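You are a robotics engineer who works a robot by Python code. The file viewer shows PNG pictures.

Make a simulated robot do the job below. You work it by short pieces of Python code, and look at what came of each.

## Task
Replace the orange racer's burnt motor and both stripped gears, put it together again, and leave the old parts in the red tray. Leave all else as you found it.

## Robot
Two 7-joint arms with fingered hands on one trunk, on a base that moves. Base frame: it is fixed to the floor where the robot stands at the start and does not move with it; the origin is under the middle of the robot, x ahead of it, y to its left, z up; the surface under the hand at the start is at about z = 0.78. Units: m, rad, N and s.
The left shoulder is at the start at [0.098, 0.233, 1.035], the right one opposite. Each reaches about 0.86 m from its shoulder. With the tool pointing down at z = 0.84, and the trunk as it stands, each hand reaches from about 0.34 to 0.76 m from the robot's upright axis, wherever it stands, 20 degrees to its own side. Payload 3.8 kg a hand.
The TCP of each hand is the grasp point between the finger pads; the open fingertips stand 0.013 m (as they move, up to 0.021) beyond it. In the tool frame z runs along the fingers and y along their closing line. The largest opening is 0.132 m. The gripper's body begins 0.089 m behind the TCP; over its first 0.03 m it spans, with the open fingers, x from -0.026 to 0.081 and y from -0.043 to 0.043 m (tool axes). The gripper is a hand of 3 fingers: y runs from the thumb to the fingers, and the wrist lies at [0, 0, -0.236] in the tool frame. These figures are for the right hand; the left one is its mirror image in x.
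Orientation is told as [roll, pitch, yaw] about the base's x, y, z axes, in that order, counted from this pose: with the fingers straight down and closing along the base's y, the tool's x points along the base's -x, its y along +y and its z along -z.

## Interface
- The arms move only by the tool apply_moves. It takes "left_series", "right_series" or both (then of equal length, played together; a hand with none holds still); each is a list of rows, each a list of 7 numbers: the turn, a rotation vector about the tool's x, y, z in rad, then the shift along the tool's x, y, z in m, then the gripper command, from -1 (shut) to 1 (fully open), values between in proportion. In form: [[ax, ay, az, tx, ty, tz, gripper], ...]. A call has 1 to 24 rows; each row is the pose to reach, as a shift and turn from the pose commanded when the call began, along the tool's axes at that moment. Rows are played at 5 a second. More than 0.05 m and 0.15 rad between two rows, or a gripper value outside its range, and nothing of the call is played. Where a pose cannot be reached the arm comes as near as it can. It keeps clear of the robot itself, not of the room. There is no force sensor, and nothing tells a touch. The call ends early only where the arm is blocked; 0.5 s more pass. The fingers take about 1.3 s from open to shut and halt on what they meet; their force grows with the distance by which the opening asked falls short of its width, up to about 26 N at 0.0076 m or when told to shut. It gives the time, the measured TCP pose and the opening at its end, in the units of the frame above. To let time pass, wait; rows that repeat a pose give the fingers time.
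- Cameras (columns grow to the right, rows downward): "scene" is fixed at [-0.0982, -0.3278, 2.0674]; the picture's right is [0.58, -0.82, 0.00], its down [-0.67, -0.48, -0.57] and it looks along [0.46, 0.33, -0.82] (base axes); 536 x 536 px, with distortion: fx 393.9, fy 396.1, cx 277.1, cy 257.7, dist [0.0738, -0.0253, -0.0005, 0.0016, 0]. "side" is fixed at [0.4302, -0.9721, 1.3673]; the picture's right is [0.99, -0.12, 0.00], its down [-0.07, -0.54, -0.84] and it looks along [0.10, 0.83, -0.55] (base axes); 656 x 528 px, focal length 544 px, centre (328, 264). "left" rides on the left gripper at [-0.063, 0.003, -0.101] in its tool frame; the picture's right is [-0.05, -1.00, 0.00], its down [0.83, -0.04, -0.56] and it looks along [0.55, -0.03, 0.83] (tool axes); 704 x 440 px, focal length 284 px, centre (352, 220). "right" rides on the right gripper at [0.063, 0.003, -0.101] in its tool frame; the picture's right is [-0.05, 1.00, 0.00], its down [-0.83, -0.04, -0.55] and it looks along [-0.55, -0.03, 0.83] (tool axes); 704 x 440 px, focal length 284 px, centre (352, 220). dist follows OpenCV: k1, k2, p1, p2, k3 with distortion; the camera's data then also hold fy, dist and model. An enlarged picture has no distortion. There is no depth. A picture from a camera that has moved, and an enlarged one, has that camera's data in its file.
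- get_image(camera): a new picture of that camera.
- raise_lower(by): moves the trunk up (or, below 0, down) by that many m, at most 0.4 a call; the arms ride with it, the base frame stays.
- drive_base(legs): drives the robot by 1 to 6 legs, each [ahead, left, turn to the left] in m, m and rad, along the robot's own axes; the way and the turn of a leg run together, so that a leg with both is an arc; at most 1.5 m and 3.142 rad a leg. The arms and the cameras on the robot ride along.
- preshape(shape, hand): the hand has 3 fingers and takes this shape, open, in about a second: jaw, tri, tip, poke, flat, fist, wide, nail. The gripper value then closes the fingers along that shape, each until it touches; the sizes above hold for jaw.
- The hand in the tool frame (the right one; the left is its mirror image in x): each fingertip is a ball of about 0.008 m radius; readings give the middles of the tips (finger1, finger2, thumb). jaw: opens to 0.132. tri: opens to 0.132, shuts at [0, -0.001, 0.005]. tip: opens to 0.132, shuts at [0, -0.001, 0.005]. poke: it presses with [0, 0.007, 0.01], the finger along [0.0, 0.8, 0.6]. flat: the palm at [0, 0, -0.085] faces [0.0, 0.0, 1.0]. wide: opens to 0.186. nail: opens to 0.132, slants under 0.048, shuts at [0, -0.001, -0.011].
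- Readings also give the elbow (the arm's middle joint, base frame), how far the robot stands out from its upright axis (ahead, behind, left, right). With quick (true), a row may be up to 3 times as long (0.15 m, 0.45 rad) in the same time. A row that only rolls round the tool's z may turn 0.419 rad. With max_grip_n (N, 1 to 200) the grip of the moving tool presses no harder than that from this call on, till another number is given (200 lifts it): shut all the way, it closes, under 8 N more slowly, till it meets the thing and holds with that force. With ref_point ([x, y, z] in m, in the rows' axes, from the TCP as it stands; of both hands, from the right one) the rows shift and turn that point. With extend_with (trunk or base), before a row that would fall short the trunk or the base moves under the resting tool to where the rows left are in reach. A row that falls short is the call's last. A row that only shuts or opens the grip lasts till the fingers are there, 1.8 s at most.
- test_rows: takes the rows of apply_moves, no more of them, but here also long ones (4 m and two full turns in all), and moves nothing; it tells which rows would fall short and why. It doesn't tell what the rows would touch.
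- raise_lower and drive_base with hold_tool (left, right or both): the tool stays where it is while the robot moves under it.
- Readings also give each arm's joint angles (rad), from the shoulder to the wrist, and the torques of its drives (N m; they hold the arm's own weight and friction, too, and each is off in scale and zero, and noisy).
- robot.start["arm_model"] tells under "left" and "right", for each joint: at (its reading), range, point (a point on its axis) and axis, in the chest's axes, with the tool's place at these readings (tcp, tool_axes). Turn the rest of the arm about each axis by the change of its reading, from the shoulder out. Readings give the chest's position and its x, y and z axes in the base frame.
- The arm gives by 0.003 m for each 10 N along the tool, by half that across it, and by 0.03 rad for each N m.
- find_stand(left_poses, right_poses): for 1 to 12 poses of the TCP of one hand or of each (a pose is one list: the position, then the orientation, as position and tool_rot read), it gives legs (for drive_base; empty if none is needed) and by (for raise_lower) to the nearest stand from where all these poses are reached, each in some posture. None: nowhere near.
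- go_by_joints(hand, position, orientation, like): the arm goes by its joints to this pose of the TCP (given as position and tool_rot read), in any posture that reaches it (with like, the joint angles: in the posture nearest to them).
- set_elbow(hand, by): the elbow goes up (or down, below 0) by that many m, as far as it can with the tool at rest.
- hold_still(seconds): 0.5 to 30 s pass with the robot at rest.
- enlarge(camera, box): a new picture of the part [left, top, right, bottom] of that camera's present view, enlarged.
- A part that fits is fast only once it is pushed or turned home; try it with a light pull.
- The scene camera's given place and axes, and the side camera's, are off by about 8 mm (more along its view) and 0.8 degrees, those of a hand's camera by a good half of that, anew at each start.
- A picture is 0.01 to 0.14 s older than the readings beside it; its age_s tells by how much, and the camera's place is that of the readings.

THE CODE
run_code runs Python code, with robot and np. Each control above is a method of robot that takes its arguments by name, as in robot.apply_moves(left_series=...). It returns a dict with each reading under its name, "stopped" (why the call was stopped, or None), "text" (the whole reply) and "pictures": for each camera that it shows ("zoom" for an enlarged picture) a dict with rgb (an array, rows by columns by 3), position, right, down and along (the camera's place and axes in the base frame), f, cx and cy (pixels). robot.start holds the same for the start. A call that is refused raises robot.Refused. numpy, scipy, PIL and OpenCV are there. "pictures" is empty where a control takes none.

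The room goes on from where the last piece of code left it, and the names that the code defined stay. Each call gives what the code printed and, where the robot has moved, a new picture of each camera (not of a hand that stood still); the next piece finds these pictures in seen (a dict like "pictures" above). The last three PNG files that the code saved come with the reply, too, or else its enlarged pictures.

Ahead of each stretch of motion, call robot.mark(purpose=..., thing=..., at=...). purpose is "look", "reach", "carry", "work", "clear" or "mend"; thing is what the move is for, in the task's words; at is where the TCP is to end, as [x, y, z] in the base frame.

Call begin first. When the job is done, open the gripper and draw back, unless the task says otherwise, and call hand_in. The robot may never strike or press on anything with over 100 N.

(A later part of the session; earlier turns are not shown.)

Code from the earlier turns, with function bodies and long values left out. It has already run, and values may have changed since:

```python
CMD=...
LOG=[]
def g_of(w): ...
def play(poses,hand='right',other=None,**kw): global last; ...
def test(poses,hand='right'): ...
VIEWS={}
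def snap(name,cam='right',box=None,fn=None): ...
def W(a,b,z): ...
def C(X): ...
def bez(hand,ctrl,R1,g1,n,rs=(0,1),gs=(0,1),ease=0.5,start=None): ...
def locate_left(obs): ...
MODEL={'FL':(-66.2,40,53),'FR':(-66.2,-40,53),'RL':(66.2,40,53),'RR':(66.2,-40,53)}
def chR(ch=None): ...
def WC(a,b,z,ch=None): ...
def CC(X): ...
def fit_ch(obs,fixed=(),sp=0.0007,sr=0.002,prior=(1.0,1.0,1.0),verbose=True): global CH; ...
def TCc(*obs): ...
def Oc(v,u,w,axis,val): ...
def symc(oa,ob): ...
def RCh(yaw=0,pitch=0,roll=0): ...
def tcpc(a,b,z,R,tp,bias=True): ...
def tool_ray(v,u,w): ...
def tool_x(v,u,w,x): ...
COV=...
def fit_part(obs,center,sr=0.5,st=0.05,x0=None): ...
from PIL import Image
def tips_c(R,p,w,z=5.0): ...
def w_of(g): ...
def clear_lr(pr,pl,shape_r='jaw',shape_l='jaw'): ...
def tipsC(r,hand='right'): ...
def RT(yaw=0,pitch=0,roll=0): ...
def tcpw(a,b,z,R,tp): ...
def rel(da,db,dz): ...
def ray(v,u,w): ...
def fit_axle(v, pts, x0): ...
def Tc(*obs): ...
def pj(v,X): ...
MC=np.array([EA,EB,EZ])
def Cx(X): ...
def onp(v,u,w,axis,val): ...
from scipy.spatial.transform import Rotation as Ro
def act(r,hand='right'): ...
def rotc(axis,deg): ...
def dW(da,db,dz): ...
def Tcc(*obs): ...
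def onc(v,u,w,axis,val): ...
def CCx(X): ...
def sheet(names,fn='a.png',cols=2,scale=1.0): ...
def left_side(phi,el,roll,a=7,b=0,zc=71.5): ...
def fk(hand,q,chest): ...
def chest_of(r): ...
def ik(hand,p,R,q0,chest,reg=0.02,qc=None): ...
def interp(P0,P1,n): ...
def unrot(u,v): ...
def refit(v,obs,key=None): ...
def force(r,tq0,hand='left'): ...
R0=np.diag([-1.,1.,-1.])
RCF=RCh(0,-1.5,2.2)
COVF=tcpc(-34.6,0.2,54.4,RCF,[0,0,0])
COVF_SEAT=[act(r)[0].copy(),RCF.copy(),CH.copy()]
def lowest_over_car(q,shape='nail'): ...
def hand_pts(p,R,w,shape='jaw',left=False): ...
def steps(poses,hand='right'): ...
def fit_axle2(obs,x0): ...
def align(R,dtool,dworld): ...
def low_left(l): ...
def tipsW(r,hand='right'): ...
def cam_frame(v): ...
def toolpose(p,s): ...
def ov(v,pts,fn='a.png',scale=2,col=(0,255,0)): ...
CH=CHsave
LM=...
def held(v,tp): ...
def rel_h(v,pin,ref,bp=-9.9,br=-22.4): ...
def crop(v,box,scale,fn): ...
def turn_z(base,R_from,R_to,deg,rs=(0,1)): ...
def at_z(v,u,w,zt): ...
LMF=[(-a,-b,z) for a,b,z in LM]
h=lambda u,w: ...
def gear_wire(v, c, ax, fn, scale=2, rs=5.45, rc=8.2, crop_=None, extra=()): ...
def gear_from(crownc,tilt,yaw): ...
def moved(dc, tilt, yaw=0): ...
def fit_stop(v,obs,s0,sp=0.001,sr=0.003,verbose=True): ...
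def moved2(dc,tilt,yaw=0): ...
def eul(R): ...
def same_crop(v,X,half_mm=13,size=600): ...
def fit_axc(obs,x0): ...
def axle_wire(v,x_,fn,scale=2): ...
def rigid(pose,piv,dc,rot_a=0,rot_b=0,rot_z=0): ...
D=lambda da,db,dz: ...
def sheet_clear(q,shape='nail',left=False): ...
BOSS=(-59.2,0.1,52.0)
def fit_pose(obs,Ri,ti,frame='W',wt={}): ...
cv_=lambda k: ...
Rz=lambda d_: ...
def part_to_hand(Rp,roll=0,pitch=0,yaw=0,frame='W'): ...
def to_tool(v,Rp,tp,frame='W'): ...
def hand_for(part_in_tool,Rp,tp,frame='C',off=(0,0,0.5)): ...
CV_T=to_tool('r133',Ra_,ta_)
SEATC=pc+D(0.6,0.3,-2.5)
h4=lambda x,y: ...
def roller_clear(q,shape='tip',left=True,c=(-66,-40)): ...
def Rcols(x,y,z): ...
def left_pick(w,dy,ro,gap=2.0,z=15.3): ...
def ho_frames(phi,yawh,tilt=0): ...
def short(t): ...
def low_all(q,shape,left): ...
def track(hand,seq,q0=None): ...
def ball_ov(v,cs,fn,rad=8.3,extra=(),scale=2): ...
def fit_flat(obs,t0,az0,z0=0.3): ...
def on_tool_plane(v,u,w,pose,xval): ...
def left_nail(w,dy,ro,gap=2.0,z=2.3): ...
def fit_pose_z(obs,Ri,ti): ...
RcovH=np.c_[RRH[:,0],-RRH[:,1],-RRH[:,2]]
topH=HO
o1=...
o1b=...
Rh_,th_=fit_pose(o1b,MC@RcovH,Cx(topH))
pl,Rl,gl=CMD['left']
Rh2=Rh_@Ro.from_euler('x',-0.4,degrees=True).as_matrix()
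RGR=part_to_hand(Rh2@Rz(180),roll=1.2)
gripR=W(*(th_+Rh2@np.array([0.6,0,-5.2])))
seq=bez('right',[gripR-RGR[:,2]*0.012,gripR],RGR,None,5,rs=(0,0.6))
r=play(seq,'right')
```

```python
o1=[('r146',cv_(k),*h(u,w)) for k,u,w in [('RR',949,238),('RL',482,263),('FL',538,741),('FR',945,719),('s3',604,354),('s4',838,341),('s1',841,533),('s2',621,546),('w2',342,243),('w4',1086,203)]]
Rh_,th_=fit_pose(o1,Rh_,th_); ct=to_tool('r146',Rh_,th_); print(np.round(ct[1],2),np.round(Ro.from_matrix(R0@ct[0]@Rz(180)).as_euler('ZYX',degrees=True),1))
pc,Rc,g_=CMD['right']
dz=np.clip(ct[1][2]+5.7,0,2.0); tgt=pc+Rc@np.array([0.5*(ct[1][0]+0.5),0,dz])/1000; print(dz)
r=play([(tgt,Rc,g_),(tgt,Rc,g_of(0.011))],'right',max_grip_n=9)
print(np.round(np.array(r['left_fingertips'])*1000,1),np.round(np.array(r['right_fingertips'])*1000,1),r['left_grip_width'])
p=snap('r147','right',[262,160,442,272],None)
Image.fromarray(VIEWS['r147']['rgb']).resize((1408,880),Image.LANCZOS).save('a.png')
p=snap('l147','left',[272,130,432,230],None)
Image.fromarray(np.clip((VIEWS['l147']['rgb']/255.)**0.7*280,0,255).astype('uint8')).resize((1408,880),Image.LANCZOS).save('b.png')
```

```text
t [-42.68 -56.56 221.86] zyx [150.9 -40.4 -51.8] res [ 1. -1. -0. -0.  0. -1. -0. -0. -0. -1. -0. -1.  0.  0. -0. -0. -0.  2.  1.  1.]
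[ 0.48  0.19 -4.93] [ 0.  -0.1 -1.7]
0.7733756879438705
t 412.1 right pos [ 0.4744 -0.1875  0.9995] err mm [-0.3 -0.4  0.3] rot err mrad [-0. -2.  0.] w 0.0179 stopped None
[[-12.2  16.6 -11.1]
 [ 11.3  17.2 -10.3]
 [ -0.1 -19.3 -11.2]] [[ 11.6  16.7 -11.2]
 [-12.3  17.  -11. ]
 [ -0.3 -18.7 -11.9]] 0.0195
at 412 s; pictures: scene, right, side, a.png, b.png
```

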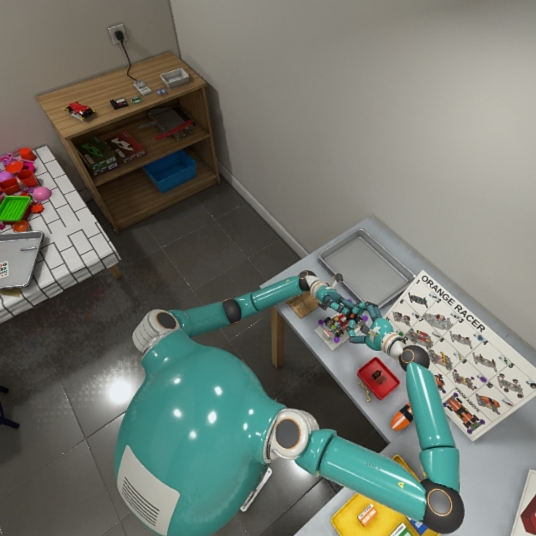

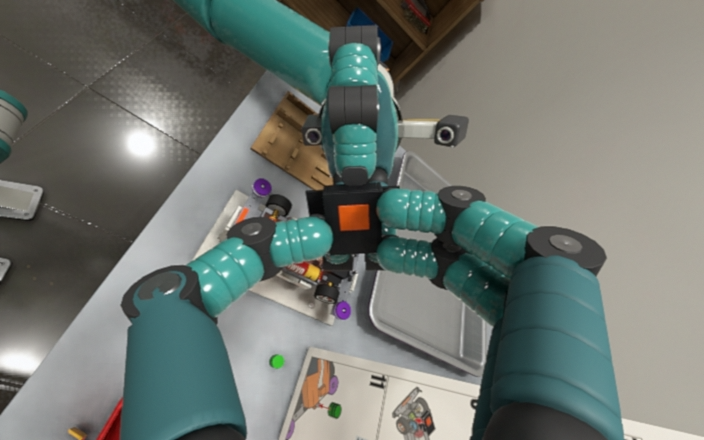

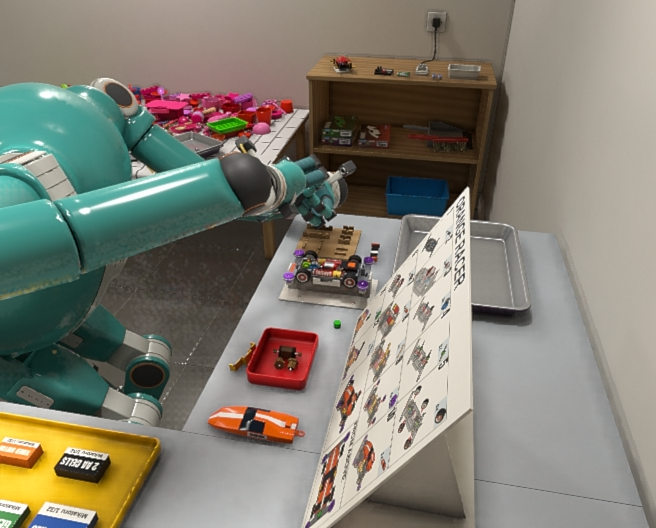

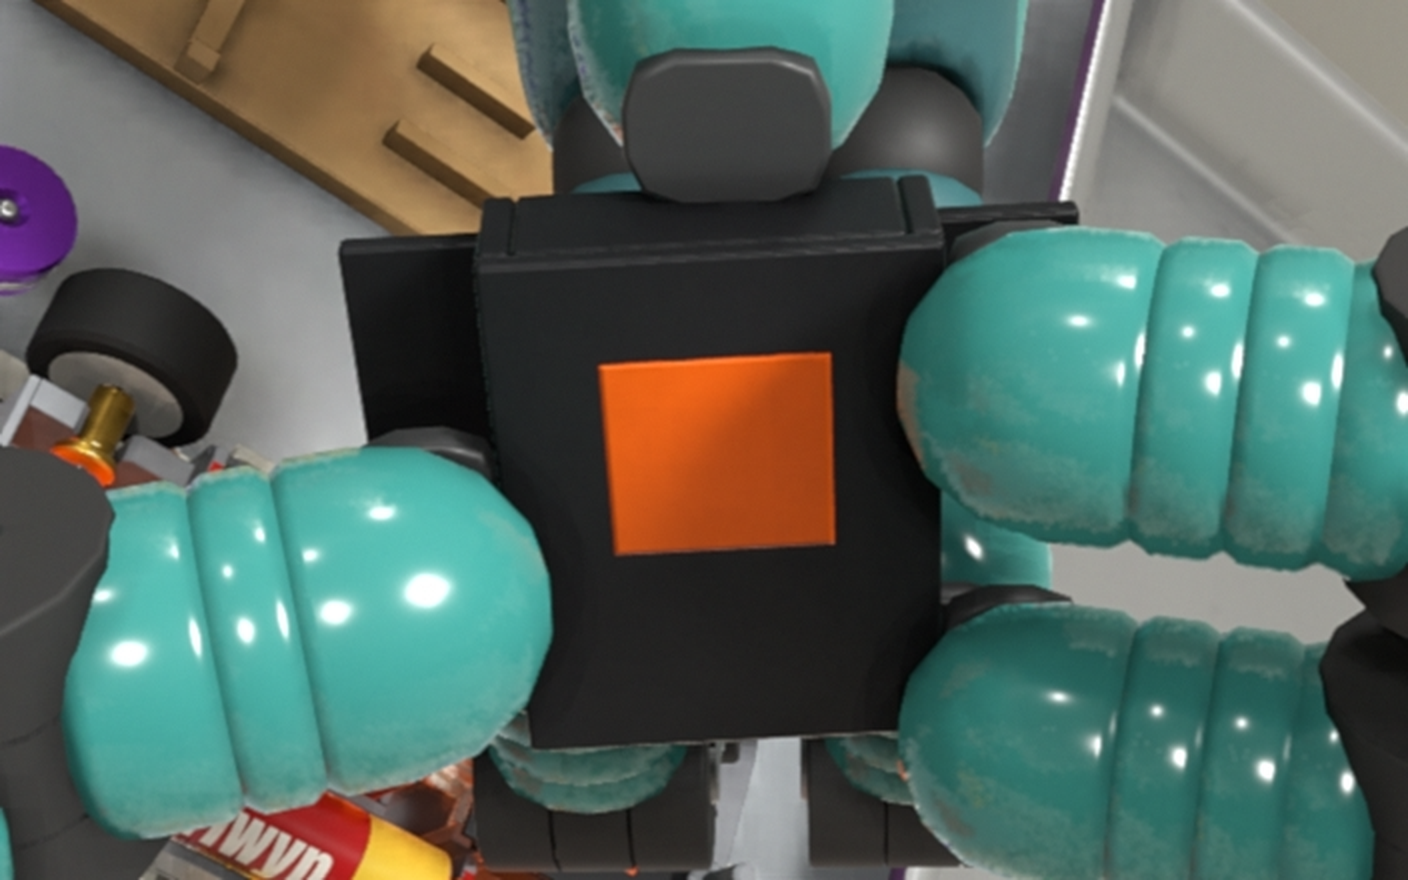

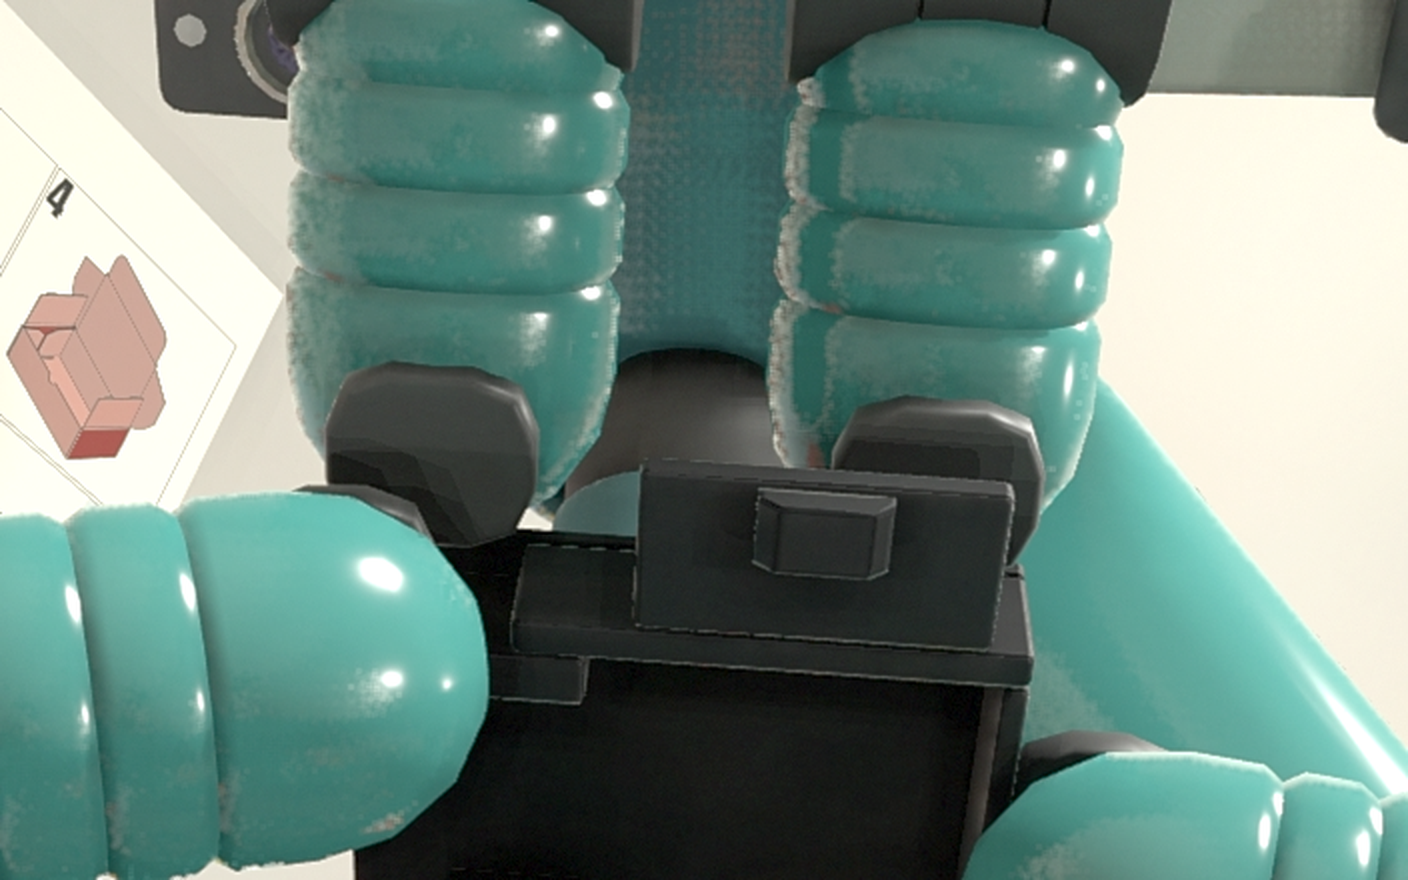

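```python
pl,Rl,gl=CMD['left']; gO=g_of(0.028)
robot.mark(purpose='clear',thing='front gear cover, now in the right hand',at=list(pl-Rl[:,2]*0.03))
r=play([(pl,Rl,gO)]+[(pl-Rl[:,2]*d_/1000,Rl,gO) for d_ in (5,15,30)],'left')
print(r['right_grip_width'],np.round(np.array(r['right_fingertips'])*1000,1))
p=snap('r148','right',[262,160,442,272],None)
Image.fromarray(VIEWS['r148']['rgb']).resize((1408,880),Image.LANCZOS).save('a.png')
p=snap('l148','left',[272,110,432,240],None)
Image.fromarray(np.clip((VIEWS['l148']['rgb']/255.)**0.7*280,0,255).astype('uint8')).resize((1408,880),Image.LANCZOS).save('b.png')
```

```text
t 413.9 left pos [ 0.4829 -0.1603  0.9908] err mm [0.4 1.1 1.1] rot err mrad [-6.  0. -4.] w 0.0286 stopped None
0.0164 [[ 11.7  15.7 -11.1]
 [-11.5  16.4 -11. ]
 [ -0.3 -18.7 -11.9]]
at 414 s; pictures: scene, left, side, a.png, b.png
```

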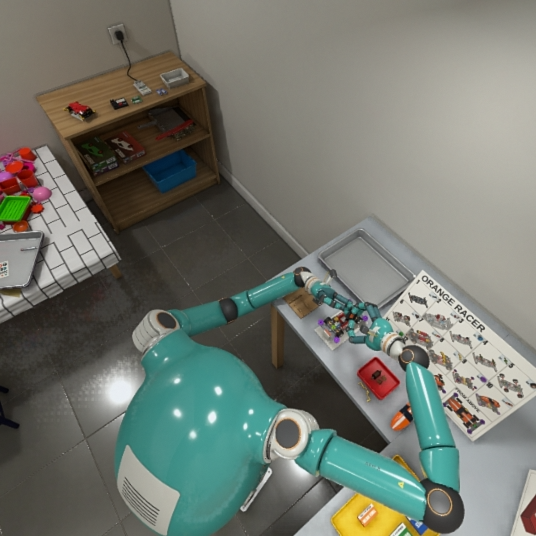

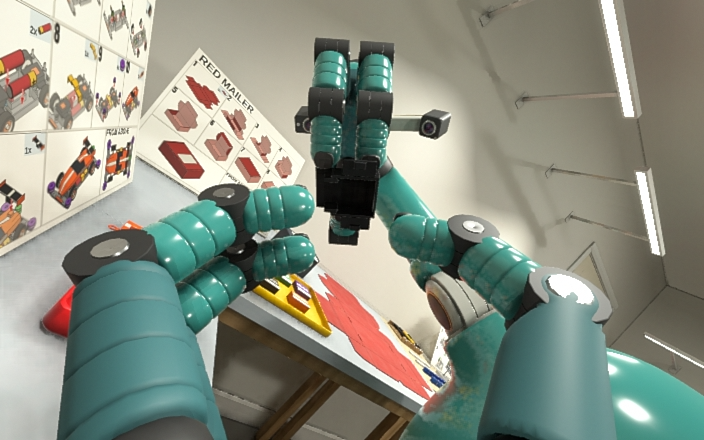

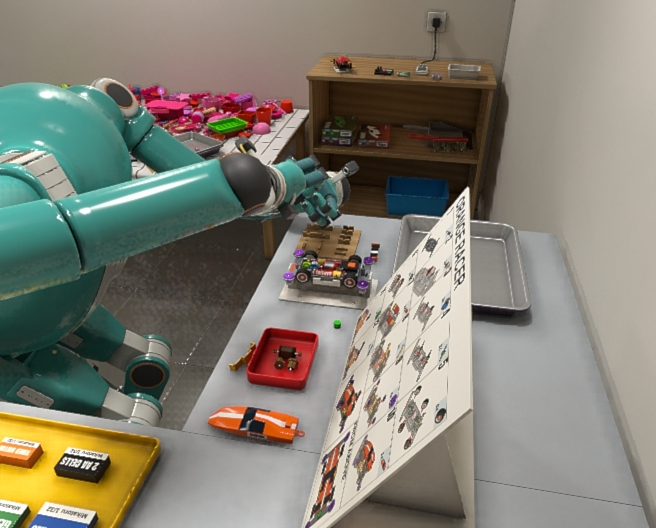

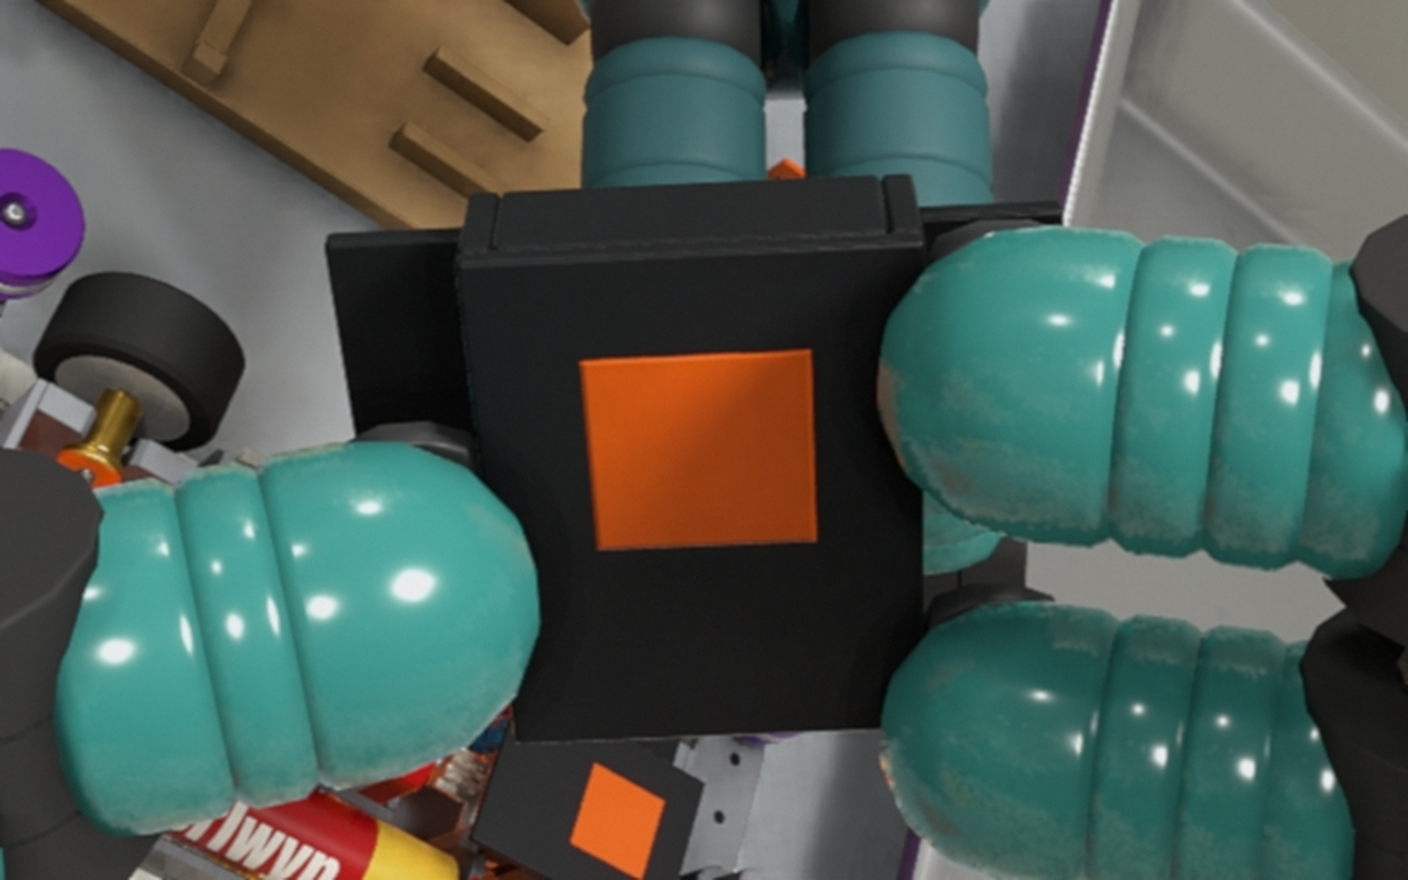

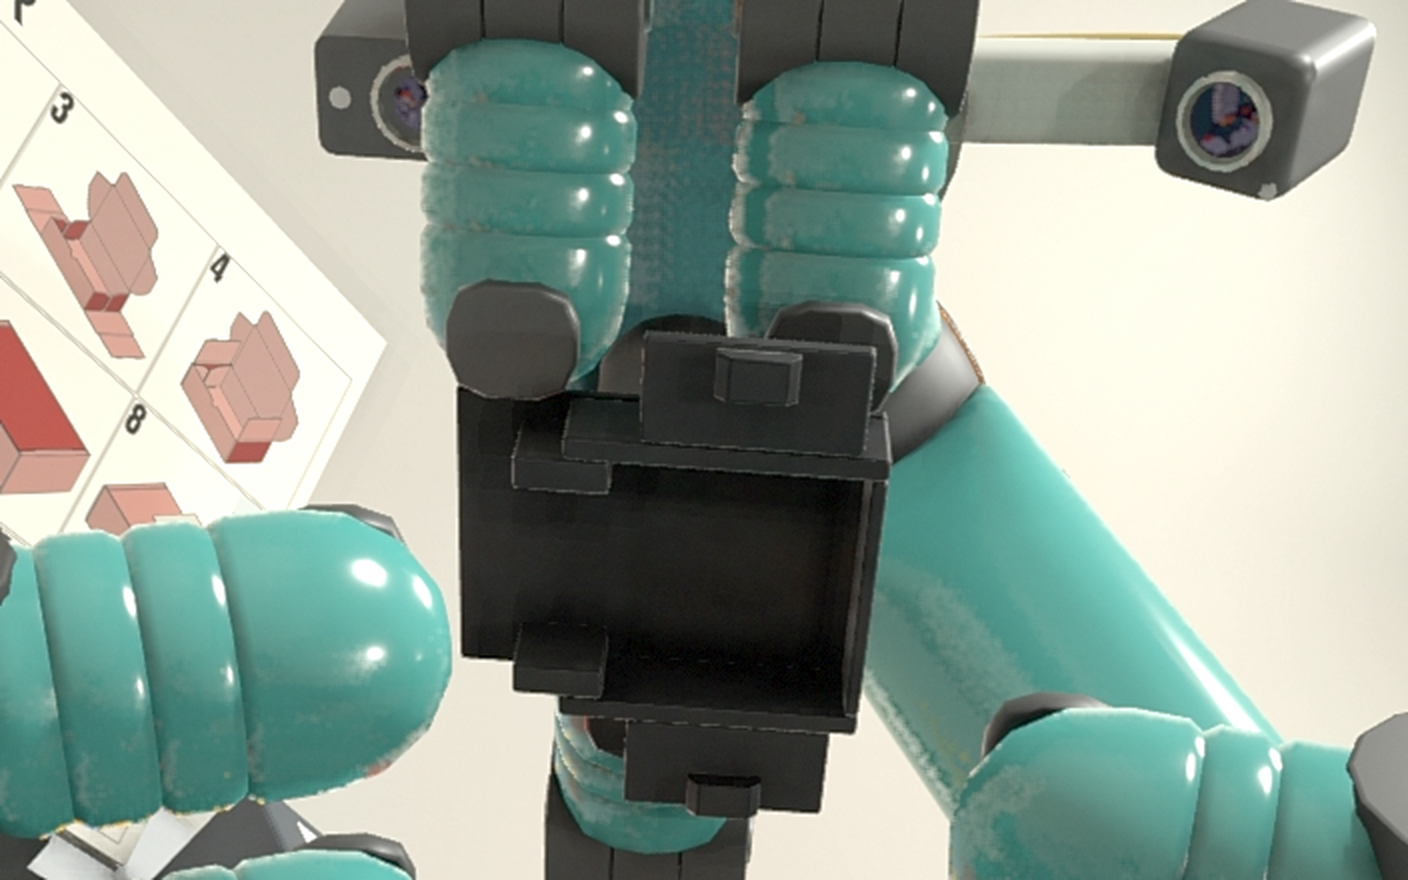

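```python
import inspect
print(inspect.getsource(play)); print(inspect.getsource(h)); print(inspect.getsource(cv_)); print(COV); print(CH)
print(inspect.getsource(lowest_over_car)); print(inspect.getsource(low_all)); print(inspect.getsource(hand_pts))
print([k for k in VIEWS.keys()][-60:])
print(LMF); print(LM)
print(np.round(C(CMD['right'][0]),1), np.round(C(CMD['left'][0]),1))
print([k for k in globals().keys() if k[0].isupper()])
```

```text
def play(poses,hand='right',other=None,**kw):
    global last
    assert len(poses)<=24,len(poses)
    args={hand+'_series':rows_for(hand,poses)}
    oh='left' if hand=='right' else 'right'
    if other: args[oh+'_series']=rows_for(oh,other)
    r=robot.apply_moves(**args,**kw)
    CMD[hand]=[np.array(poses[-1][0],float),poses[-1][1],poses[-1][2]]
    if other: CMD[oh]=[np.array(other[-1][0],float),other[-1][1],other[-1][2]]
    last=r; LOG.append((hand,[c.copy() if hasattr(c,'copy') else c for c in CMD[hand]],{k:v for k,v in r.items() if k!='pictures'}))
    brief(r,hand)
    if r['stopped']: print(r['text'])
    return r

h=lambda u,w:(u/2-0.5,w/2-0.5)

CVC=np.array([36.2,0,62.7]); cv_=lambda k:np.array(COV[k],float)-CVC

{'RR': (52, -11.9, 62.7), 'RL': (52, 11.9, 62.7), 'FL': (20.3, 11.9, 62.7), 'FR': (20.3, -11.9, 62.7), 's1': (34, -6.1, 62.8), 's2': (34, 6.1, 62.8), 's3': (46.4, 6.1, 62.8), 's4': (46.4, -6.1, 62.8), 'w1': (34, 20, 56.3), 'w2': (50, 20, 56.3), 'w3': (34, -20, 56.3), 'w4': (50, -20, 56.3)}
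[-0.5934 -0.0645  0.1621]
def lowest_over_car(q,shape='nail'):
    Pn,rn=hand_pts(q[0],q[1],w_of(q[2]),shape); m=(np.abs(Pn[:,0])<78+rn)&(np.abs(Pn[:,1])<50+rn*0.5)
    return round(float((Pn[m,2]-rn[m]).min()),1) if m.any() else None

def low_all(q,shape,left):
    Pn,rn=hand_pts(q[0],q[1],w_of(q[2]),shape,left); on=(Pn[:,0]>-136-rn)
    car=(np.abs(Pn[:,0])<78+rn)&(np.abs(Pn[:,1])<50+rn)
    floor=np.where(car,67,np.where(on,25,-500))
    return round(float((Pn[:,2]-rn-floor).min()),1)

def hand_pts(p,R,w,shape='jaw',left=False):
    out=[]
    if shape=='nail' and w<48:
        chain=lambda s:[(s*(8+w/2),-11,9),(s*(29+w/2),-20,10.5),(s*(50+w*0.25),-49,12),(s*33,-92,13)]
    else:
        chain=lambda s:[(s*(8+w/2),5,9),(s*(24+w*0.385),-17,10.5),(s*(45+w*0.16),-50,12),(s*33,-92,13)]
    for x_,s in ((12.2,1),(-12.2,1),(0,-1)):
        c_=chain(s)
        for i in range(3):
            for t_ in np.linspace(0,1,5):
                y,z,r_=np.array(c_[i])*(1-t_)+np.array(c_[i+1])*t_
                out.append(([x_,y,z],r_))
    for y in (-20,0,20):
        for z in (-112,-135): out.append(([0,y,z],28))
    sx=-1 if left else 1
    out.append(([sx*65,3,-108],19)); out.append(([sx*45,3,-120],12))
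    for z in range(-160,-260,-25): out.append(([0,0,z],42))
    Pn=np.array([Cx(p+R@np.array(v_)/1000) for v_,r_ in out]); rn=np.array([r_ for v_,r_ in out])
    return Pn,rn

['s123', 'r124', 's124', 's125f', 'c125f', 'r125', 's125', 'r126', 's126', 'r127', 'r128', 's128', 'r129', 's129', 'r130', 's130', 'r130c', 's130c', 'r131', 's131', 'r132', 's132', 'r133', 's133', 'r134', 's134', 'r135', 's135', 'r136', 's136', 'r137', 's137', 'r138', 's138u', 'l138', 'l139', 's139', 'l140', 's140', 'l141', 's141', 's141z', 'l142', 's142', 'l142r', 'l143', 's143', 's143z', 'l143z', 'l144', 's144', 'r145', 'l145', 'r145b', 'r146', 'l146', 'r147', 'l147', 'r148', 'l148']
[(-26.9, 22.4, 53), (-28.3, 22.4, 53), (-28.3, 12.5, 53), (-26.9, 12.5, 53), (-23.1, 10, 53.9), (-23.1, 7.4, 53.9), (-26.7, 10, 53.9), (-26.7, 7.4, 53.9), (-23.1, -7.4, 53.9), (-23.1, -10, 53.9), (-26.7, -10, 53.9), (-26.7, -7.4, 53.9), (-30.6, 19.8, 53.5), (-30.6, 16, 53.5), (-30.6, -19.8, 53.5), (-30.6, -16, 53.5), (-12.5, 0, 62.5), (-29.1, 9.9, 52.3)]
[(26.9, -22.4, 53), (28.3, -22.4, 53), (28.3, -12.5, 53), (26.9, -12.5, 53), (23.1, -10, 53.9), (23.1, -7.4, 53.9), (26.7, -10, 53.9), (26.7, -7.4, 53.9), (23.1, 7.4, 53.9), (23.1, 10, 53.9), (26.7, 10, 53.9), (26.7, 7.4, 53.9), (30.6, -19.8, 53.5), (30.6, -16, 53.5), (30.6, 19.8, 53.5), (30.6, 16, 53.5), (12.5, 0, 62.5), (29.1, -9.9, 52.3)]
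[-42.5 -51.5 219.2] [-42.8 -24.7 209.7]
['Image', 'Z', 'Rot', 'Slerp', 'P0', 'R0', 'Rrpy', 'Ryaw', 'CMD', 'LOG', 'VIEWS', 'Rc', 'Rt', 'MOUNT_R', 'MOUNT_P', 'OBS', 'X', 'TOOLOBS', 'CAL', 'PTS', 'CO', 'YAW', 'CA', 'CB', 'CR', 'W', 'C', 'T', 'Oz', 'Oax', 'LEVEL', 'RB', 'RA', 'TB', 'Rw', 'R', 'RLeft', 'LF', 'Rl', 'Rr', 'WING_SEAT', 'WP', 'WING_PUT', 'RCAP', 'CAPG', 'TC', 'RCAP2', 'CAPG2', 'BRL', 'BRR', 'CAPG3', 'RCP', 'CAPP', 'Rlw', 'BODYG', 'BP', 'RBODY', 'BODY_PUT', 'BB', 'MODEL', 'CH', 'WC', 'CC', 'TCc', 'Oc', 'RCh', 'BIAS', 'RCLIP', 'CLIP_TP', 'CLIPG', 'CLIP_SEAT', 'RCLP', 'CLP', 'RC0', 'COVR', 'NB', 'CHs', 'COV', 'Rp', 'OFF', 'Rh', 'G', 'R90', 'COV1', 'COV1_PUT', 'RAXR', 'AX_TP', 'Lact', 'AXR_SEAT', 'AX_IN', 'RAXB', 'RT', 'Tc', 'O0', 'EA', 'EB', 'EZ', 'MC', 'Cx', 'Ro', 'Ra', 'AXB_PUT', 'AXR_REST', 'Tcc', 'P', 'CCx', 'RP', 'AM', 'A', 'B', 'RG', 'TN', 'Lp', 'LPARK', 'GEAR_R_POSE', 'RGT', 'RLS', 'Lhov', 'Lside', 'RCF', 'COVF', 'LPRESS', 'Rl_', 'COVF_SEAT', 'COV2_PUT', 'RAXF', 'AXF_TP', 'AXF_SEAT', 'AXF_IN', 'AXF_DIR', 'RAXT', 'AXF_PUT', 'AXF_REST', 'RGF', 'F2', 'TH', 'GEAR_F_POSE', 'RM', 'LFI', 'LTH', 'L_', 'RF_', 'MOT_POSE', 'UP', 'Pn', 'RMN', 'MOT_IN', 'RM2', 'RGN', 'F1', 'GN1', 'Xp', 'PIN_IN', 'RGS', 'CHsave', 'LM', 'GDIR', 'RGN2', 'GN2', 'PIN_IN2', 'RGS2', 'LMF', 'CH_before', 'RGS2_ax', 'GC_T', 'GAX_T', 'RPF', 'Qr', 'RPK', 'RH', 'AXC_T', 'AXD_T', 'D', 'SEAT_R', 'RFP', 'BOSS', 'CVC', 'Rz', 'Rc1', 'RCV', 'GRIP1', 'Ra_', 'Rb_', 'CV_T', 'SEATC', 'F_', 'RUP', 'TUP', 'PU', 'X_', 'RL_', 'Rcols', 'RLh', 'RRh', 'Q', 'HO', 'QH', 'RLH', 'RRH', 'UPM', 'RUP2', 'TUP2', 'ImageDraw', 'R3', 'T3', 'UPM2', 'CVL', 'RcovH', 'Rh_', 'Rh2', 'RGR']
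at 414 s; pictures: none, as the robot has not moved
```

```python
snap('s150','side',[200,150,480,375],'a.png'); snap('c150','scene',None,'b.png'); snap('r150','right',None,'c.png')
```

```text
at 414 s; pictures: a.png, b.png, c.png
```

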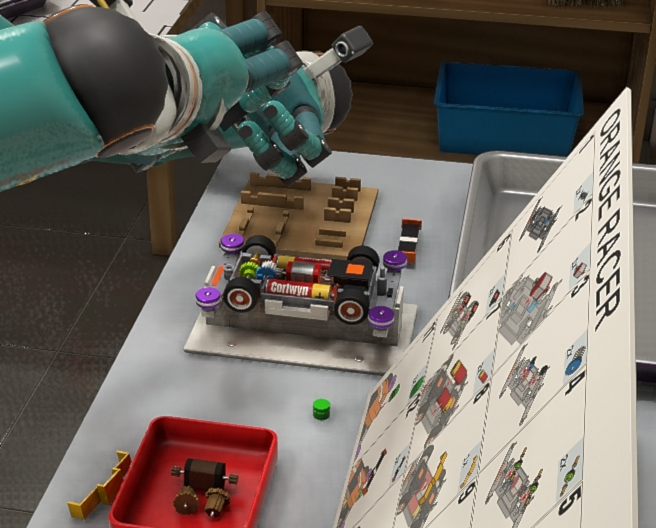

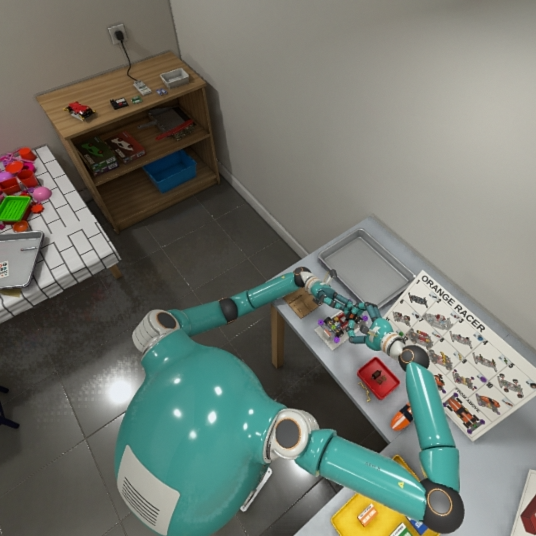

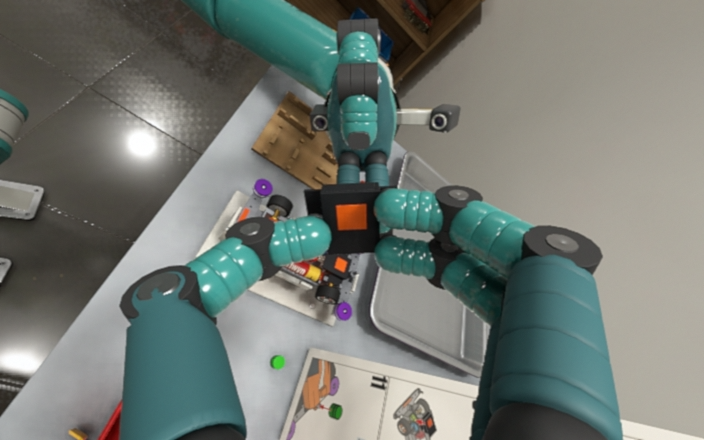

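```python
pk={'RL':(459,268),'RR':(923,246),'FL':(516,741),'s3':(580,362),'s4':(812,349),'s1':(817,541),'s2':(598,550),'w2':(328,248)}
obs=[('r148',cv_(k),*h(*v)) for k,v in pk.items()]
pt,Rt_=toolpose(VIEWS['r148'],np.zeros(6))
Ri=MC@Rt_@np.diag([1,-1,-1.]); ti=Cx(pt+Rt_@np.array([0.2,-0.9,-5.2])/1000)
Rp_,tp_=fit_pose(obs,Ri,ti,'W')
CVF_T=to_tool('r148',Rp_,tp_,'W'); print(np.round(CVF_T[0],3),np.round(CVF_T[1],2))
print('rear',np.round(CV_T[0],3),np.round(CV_T[1],2))
hp,hR=hand_for(CVF_T,Rz(180),(-36.2,0,62.7+15))
print(np.round(CC(hp),1),eul(hR))
print('rear seat',SEATC, np.round(CC(SEATC[0]),1),eul(SEATC[1]))
print('orig front', COVF, COVF_SEAT, eul(RCF))
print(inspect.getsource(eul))
ov('r148',[W(*(tp_+Rp_@cv_(k))) for k in COV],'a.png')
```

```text
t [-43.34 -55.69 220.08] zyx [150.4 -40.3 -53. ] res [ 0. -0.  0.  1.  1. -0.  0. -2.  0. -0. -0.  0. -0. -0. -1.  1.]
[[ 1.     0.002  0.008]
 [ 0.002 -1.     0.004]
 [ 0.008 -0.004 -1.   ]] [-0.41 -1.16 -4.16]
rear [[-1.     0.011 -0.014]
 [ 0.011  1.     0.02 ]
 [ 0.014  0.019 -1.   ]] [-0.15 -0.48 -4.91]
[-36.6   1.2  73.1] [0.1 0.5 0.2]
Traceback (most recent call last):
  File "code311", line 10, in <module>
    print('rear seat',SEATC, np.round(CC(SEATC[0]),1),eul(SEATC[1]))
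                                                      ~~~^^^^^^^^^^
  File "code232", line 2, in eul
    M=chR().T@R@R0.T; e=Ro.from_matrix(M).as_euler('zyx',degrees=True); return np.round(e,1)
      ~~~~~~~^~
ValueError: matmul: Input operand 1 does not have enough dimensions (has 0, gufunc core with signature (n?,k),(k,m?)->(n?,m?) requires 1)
at 414 s; pictures: none, as the robot has not moved
```

```python
print('rear seat',SEATC); print('orig front', COVF, COVF_SEAT, eul(RCF))
for i in range(len(LOG)-45,len(LOG)):
    hd,c_,r_=LOG[i]; print(i,hd,np.round(CC(c_[0]),1),eul(c_[1]),round(w_of(c_[2]),1),round(r_['time'],1) if 'time' in r_ else '')
```

```text
rear seat [ 0.5655 -0.1607  0.837 ]
orig front [ 0.4966 -0.1399  0.8339] [array([ 0.497 , -0.14  ,  0.8346]), array([[-0.9576,  0.2858,  0.0361],
       [ 0.2869,  0.9575,  0.0293],
       [-0.0262,  0.0384, -0.9989]]), array([-1.1735,  0.3114,  0.8552])] [ 0.7 -1.5  2.2]
117 right [ -5.1 215.5  32. ] [161.8   3.   -3.5] 13.5 
118 right [ -6.4 215.2  16.3] [161.8   3.   -3.5] 3.0 
119 right [ -6.4 215.2  33.3] [161.8   3.   -3.5] 3.0 
120 right [-33.5   4.4  62.5] [161.    3.1  -3.4] 3.0 
121 right [-33.4   2.1  62.7] [161.    3.1   5.1] 3.0 
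122 right [-34.    2.3  53.7] [163.    3.   -1.7] 3.0 
123 right [-34.    2.3  52.9] [163.    3.   -1.7] 13.5 
124 right [-33.9  -7.6  60.9] [163.    3.   -3.2] 13.5 
125 right [-33.4  -8.1  49.8] [163.    3.   -3.2] 13.5 
126 right [-35.4  -2.1  97.8] [163.    3.   -3.2] 13.5 
127 right [-51.3 201.4  51.3] [ 6.8 13.  -0. ] 88.0 
128 right [-49.8 200.9  25.9] [ 7.6 13.  -0.5] 64.0 
129 right [39.3 -1.8 82. ] [ 7.8 22.  -0. ] 64.0 
130 right [39.6 -2.5 63.6] [10.5 29.8 -6. ] 64.0 
131 right [39.6 -2.4 53.1] [10.5 29.8 -6. ] 64.0 
132 right [39.6 -2.4 47.6] [10.5 29.8 -6. ] 64.0 
133 right [39.6 -2.4 56.6] [10.5 29.8 -6. ] 64.0 
134 right [40.  -2.4 45. ] [11.4 36.8 -6.5] 64.0 
135 right [40.  -2.4 56.3] [11.4 36.8 -6.5] 64.0 
136 right [40.  -2.4 51.5] [11.4 36.8 -6.5] 88.0 
137 right [  37.8 -208.6   46. ] [ -7.5 -16.   -0.1] 84.0 
138 right [  38.2 -209.6   19.3] [ -8.  -17.   -0.1] 64.0 
139 right [-37.6  -2.3  83.3] [ -8.1 -20.   -0.1] 64.0 
140 right [-37.9  -2.1  64.3] [ -9.8 -27.9  -3.4] 64.0 
141 right [-38.3  -1.5  49.3] [ -9.8 -27.9  -3.4] 64.0 
142 right [-38.3  -1.5  52.8] [ -9.8 -27.9  -3.4] 88.0 
143 right [ -39.2 -120.3   23.1] [82.2  0.4  6.5] 29.0 
144 right [ -39.2 -120.3    2.5] [82.2  0.4  6.5] 11.0 
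145 right [ -39.2 -120.3   25.5] [82.2  0.4  6.5] 11.0 
146 right [36.6  0.6 72.3] [-0.9 -0.8  1.1] 11.0 
147 right [36.2  0.5 59.5] [-0.4 -1.6  0.3] 11.0 
148 right [36.8  0.8 50.5] [-0.4 -1.6  0.3] 11.0 
149 right [36.8  0.8 59.5] [-0.4 -1.6  0.3] 11.0 
150 right [36.8  0.8 87. ] [-0.4 -1.6  0.3] 32.0 
151 left [-102.6 -112.3   38.5] [-32.6  -0.5   0.8] 54.0 
152 left [-100.9 -109.    15.3] [-32.6  -0.5   0.8] 16.0 
153 left [-100.9 -109.    30.3] [-32.6  -0.5   0.8] 16.0 
154 left [-109.7 -116.4   87.3] [-18.5  -0.6   1.9] 50.0 
155 left [-107.4 -115.4   18.3] [-18.5  -0.6   1.9] 44.0 
156 left [-106.3 -112.2    2.4] [-18.5  -0.4   1.2] 12.0 
157 left [-106.3 -113.2   17.4] [-18.5  -0.4   1.2] 12.0 
158 right [-46.2 -70.  229.4] [-47.2  -4.7  64.9] 27.0 
159 right [-41.8 -52.2 219.2] [-48.3  -3.2  63.1] 27.0 
160 right [-42.1 -51.3 219.2] [-48.3  -3.2  63.1] 11.0 
161 left [-42.3 -24.5 209.7] [ -41.5    2.9 -113.6] 28.0 
at 414 s; pictures: none, as the robot has not moved
```

```python
hp,hR=hand_for(CVF_T,Rz(180),(-36.2,0,62.7+15))
hp=hp+D(0.3,-0.3,-0.4)
pr=CMD['right'][0]
seqR=bez('right',[pr+dW(0,5,-50),hp+dW(0,0,70),hp],hR,None,16,rs=(0.05,0.85))
LWAIT=W(-55,120,190); RLW=RT(0,0,-45)
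pl=CMD['left'][0]
seqL=bez('left',[pl+dW(0,70,-15),LWAIT],RLW,None,12,rs=(0.1,1.0),ease=0.5); seqL=seqL+[seqL[-1]]*4
print(steps(seqR),steps(seqL,'left'))
for a_,b_ in zip(seqR,seqL): print(np.round(C(a_[0])),np.round(C(b_[0])),clear_lr(a_,b_,'nail','nail')[0],low_all(a_,'nail',False),sheet_clear(a_))
print(track('right',seqR)); print(track('left',seqL))
test(seqR); test(seqL,'left')
```

```text
(np.float64(0.01227813923595194), np.float64(0.10751614992601848)) (np.float64(0.015208773589741062), np.float64(0.12886445895896648))
[-42. -51. 213.] [-43. -17. 208.] 36.8 158.6 169.4
[-42. -49. 206.] [-43.  -7. 206.] 42.0 137.1 167.4
[-42. -47. 198.] [-43.   5. 204.] 46.9 129.9 165.4
[-42. -43. 188.] [-44.  18. 202.] 50.6 112.1 163.4
[-41. -38. 179.] [-45.  32. 199.] 52.9 101.8 161.6
[-41. -32. 169.] [-46.  48. 197.] 56.5 91.9 160.0
[-40. -26. 158.] [-47.  63. 195.] 59.8 82.5 157.5
[-39. -20. 148.] [-49.  77. 194.] 59.8 73.7 155.4
[-39. -15. 137.] [-51.  91. 192.] 59.0 65.7 153.6
[-38. -10. 126.] [-52. 103. 191.] 59.9 56.4 152.0
[-38.  -6. 115.] [-54. 112. 190.] 62.6 46.8 147.3
[-37.  -3. 104.] [-55. 120. 190.] 66.1 37.5 142.7
[-37.  -1.  95.] [-55. 120. 190.] 56.2 28.9 138.7
[-37.   0.  86.] [-55. 120. 190.] 48.9 20.8 135.0
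[-37.   1.  78.] [-55. 120. 190.] 49.9 13.4 131.7
[-37.   1.  73.] [-55. 120. 190.] 51.3 7.6 129.0
(array([ 2.5635,  1.1186, -1.9619,  1.8788,  1.9893, -1.2092, -0.1706]), 0.23, 0.0, array([-108., -275.,  403.]), array([-35.,  -0., 309.]))
(array([ 1.8682,  0.8769, -0.7778,  1.5292, -1.106 ,  1.4396, -0.7613]), 0.57, 0.0, array([-279.,  444.,  236.]), array([-56., 287., 357.]))
every row is in reach
right fingertips at the last pose, as now bent (base frame): [[0.489, -0.12, 0.864], [0.512, -0.127, 0.864], [0.49, -0.157, 0.865]]
every row is in reach
left fingertips at the last pose, as now bent (base frame): [[0.533, -0.001, 0.962], [0.51, 0.006, 0.962], [0.512, -0.028, 0.996]]
at 414 s; pictures: scene, side
```

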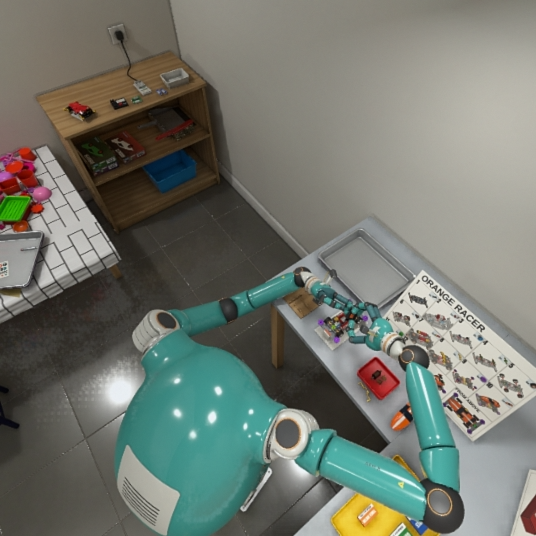

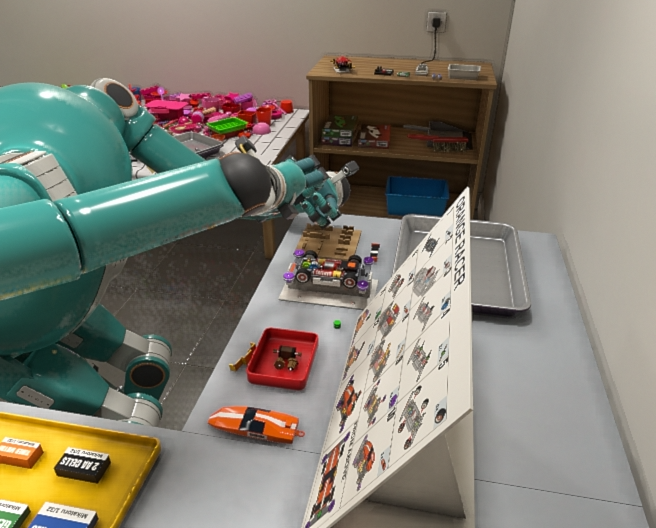

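```python
robot.mark(purpose='carry',thing='front gear cover',at=[float(x) for x in hp])
r=play(seqR,'right',other=seqL)
snap('r151','right',[222,100,482,292],'a.png'); snap('s151','side',[270,230,390,320],'b.png')
print(VIEWS['r68b'].keys(), VIEWS['r68b']['rgb'].shape)
```

```text
t 417.6 right pos [ 0.4958 -0.1394  0.8527] err mm [ 0.1 -0.5  0. ] rot err mrad [-1. -5.  0.] w 0.0163 stopped None
dict_keys(['position', 'right', 'down', 'along', 'f', 'cx', 'cy', 'age_s', 'rgb', 'cam', 'cmd']) (440, 704, 3)
at 418 s; pictures: scene, right, left, side, a.png, b.png
```

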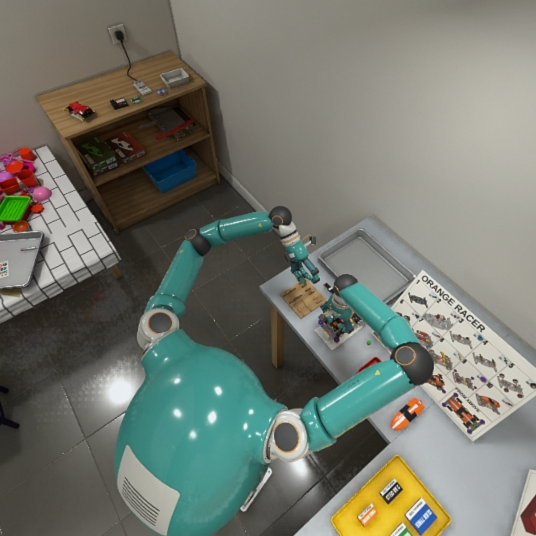

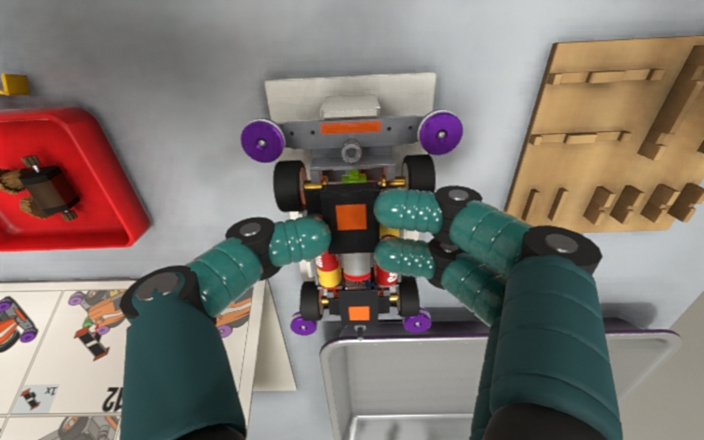

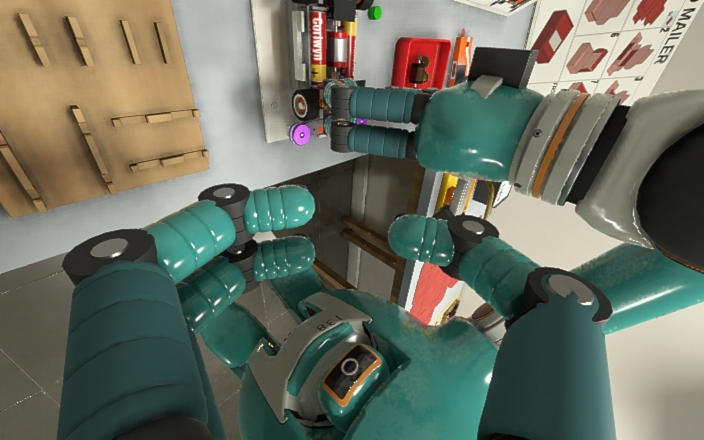

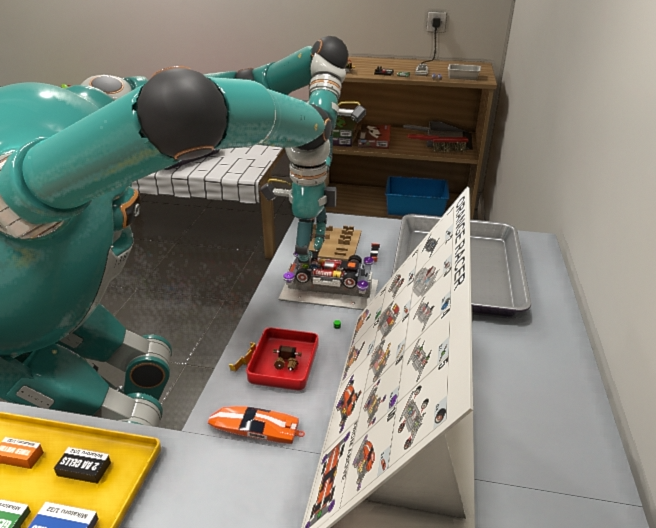

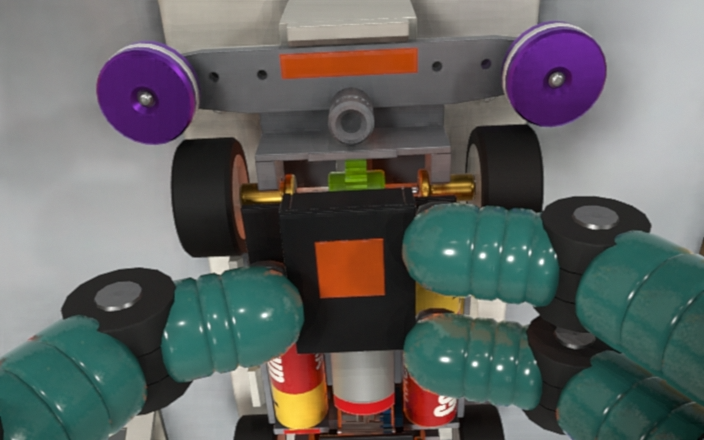

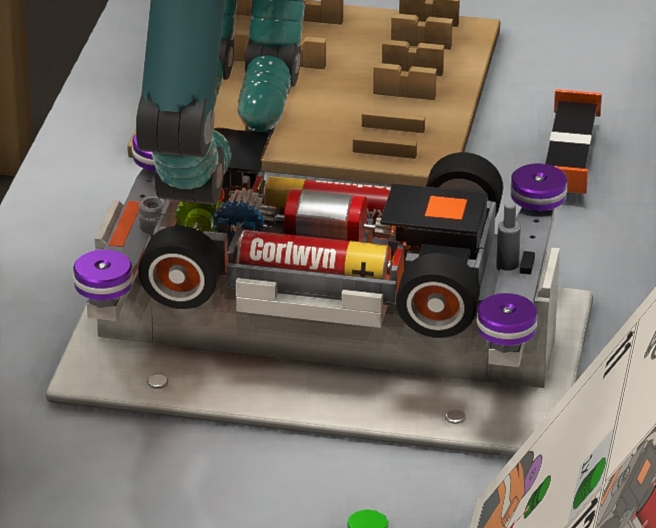

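```python
print(MODEL)
pts=[WC(*MODEL[k]) for k in ('FL','FR')]+[WC(-67,18,43.3),WC(-67,-18,43.3),WC(*BOSS)]
pt,Rt_=toolpose(VIEWS['r151'],np.zeros(6))
pts+=[pt+Rt_@(CVF_T[1]+CVF_T[0]@cv_(k))/1000 for k in COV]
ov('r151',pts,'a.png')
snap('r151b','right',[272,240,432,340]); ov('r151b',[WC(*MODEL[k]) for k in ('RL','RR')]+[WC(61,0,66.8)]+[WC(*COV[k]) for k in COV],'b.png')
Image.fromarray(VIEWS['r68b']['rgb']).resize((1408,880),Image.LANCZOS).save('c.png')
```

```text
{'FL': (-66.2, 40, 53), 'FR': (-66.2, -40, 53), 'RL': (66.2, 40, 53), 'RR': (66.2, -40, 53), 'cRRr': (52, -11.8, 62.7), 'cRRl': (52, 11.8, 62.7), 'cRFl': (20.4, 11.8, 62.7), 'cRFr': (20.4, -11.8, 62.7)}
at 418 s; pictures: a.png, b.png, c.png
```

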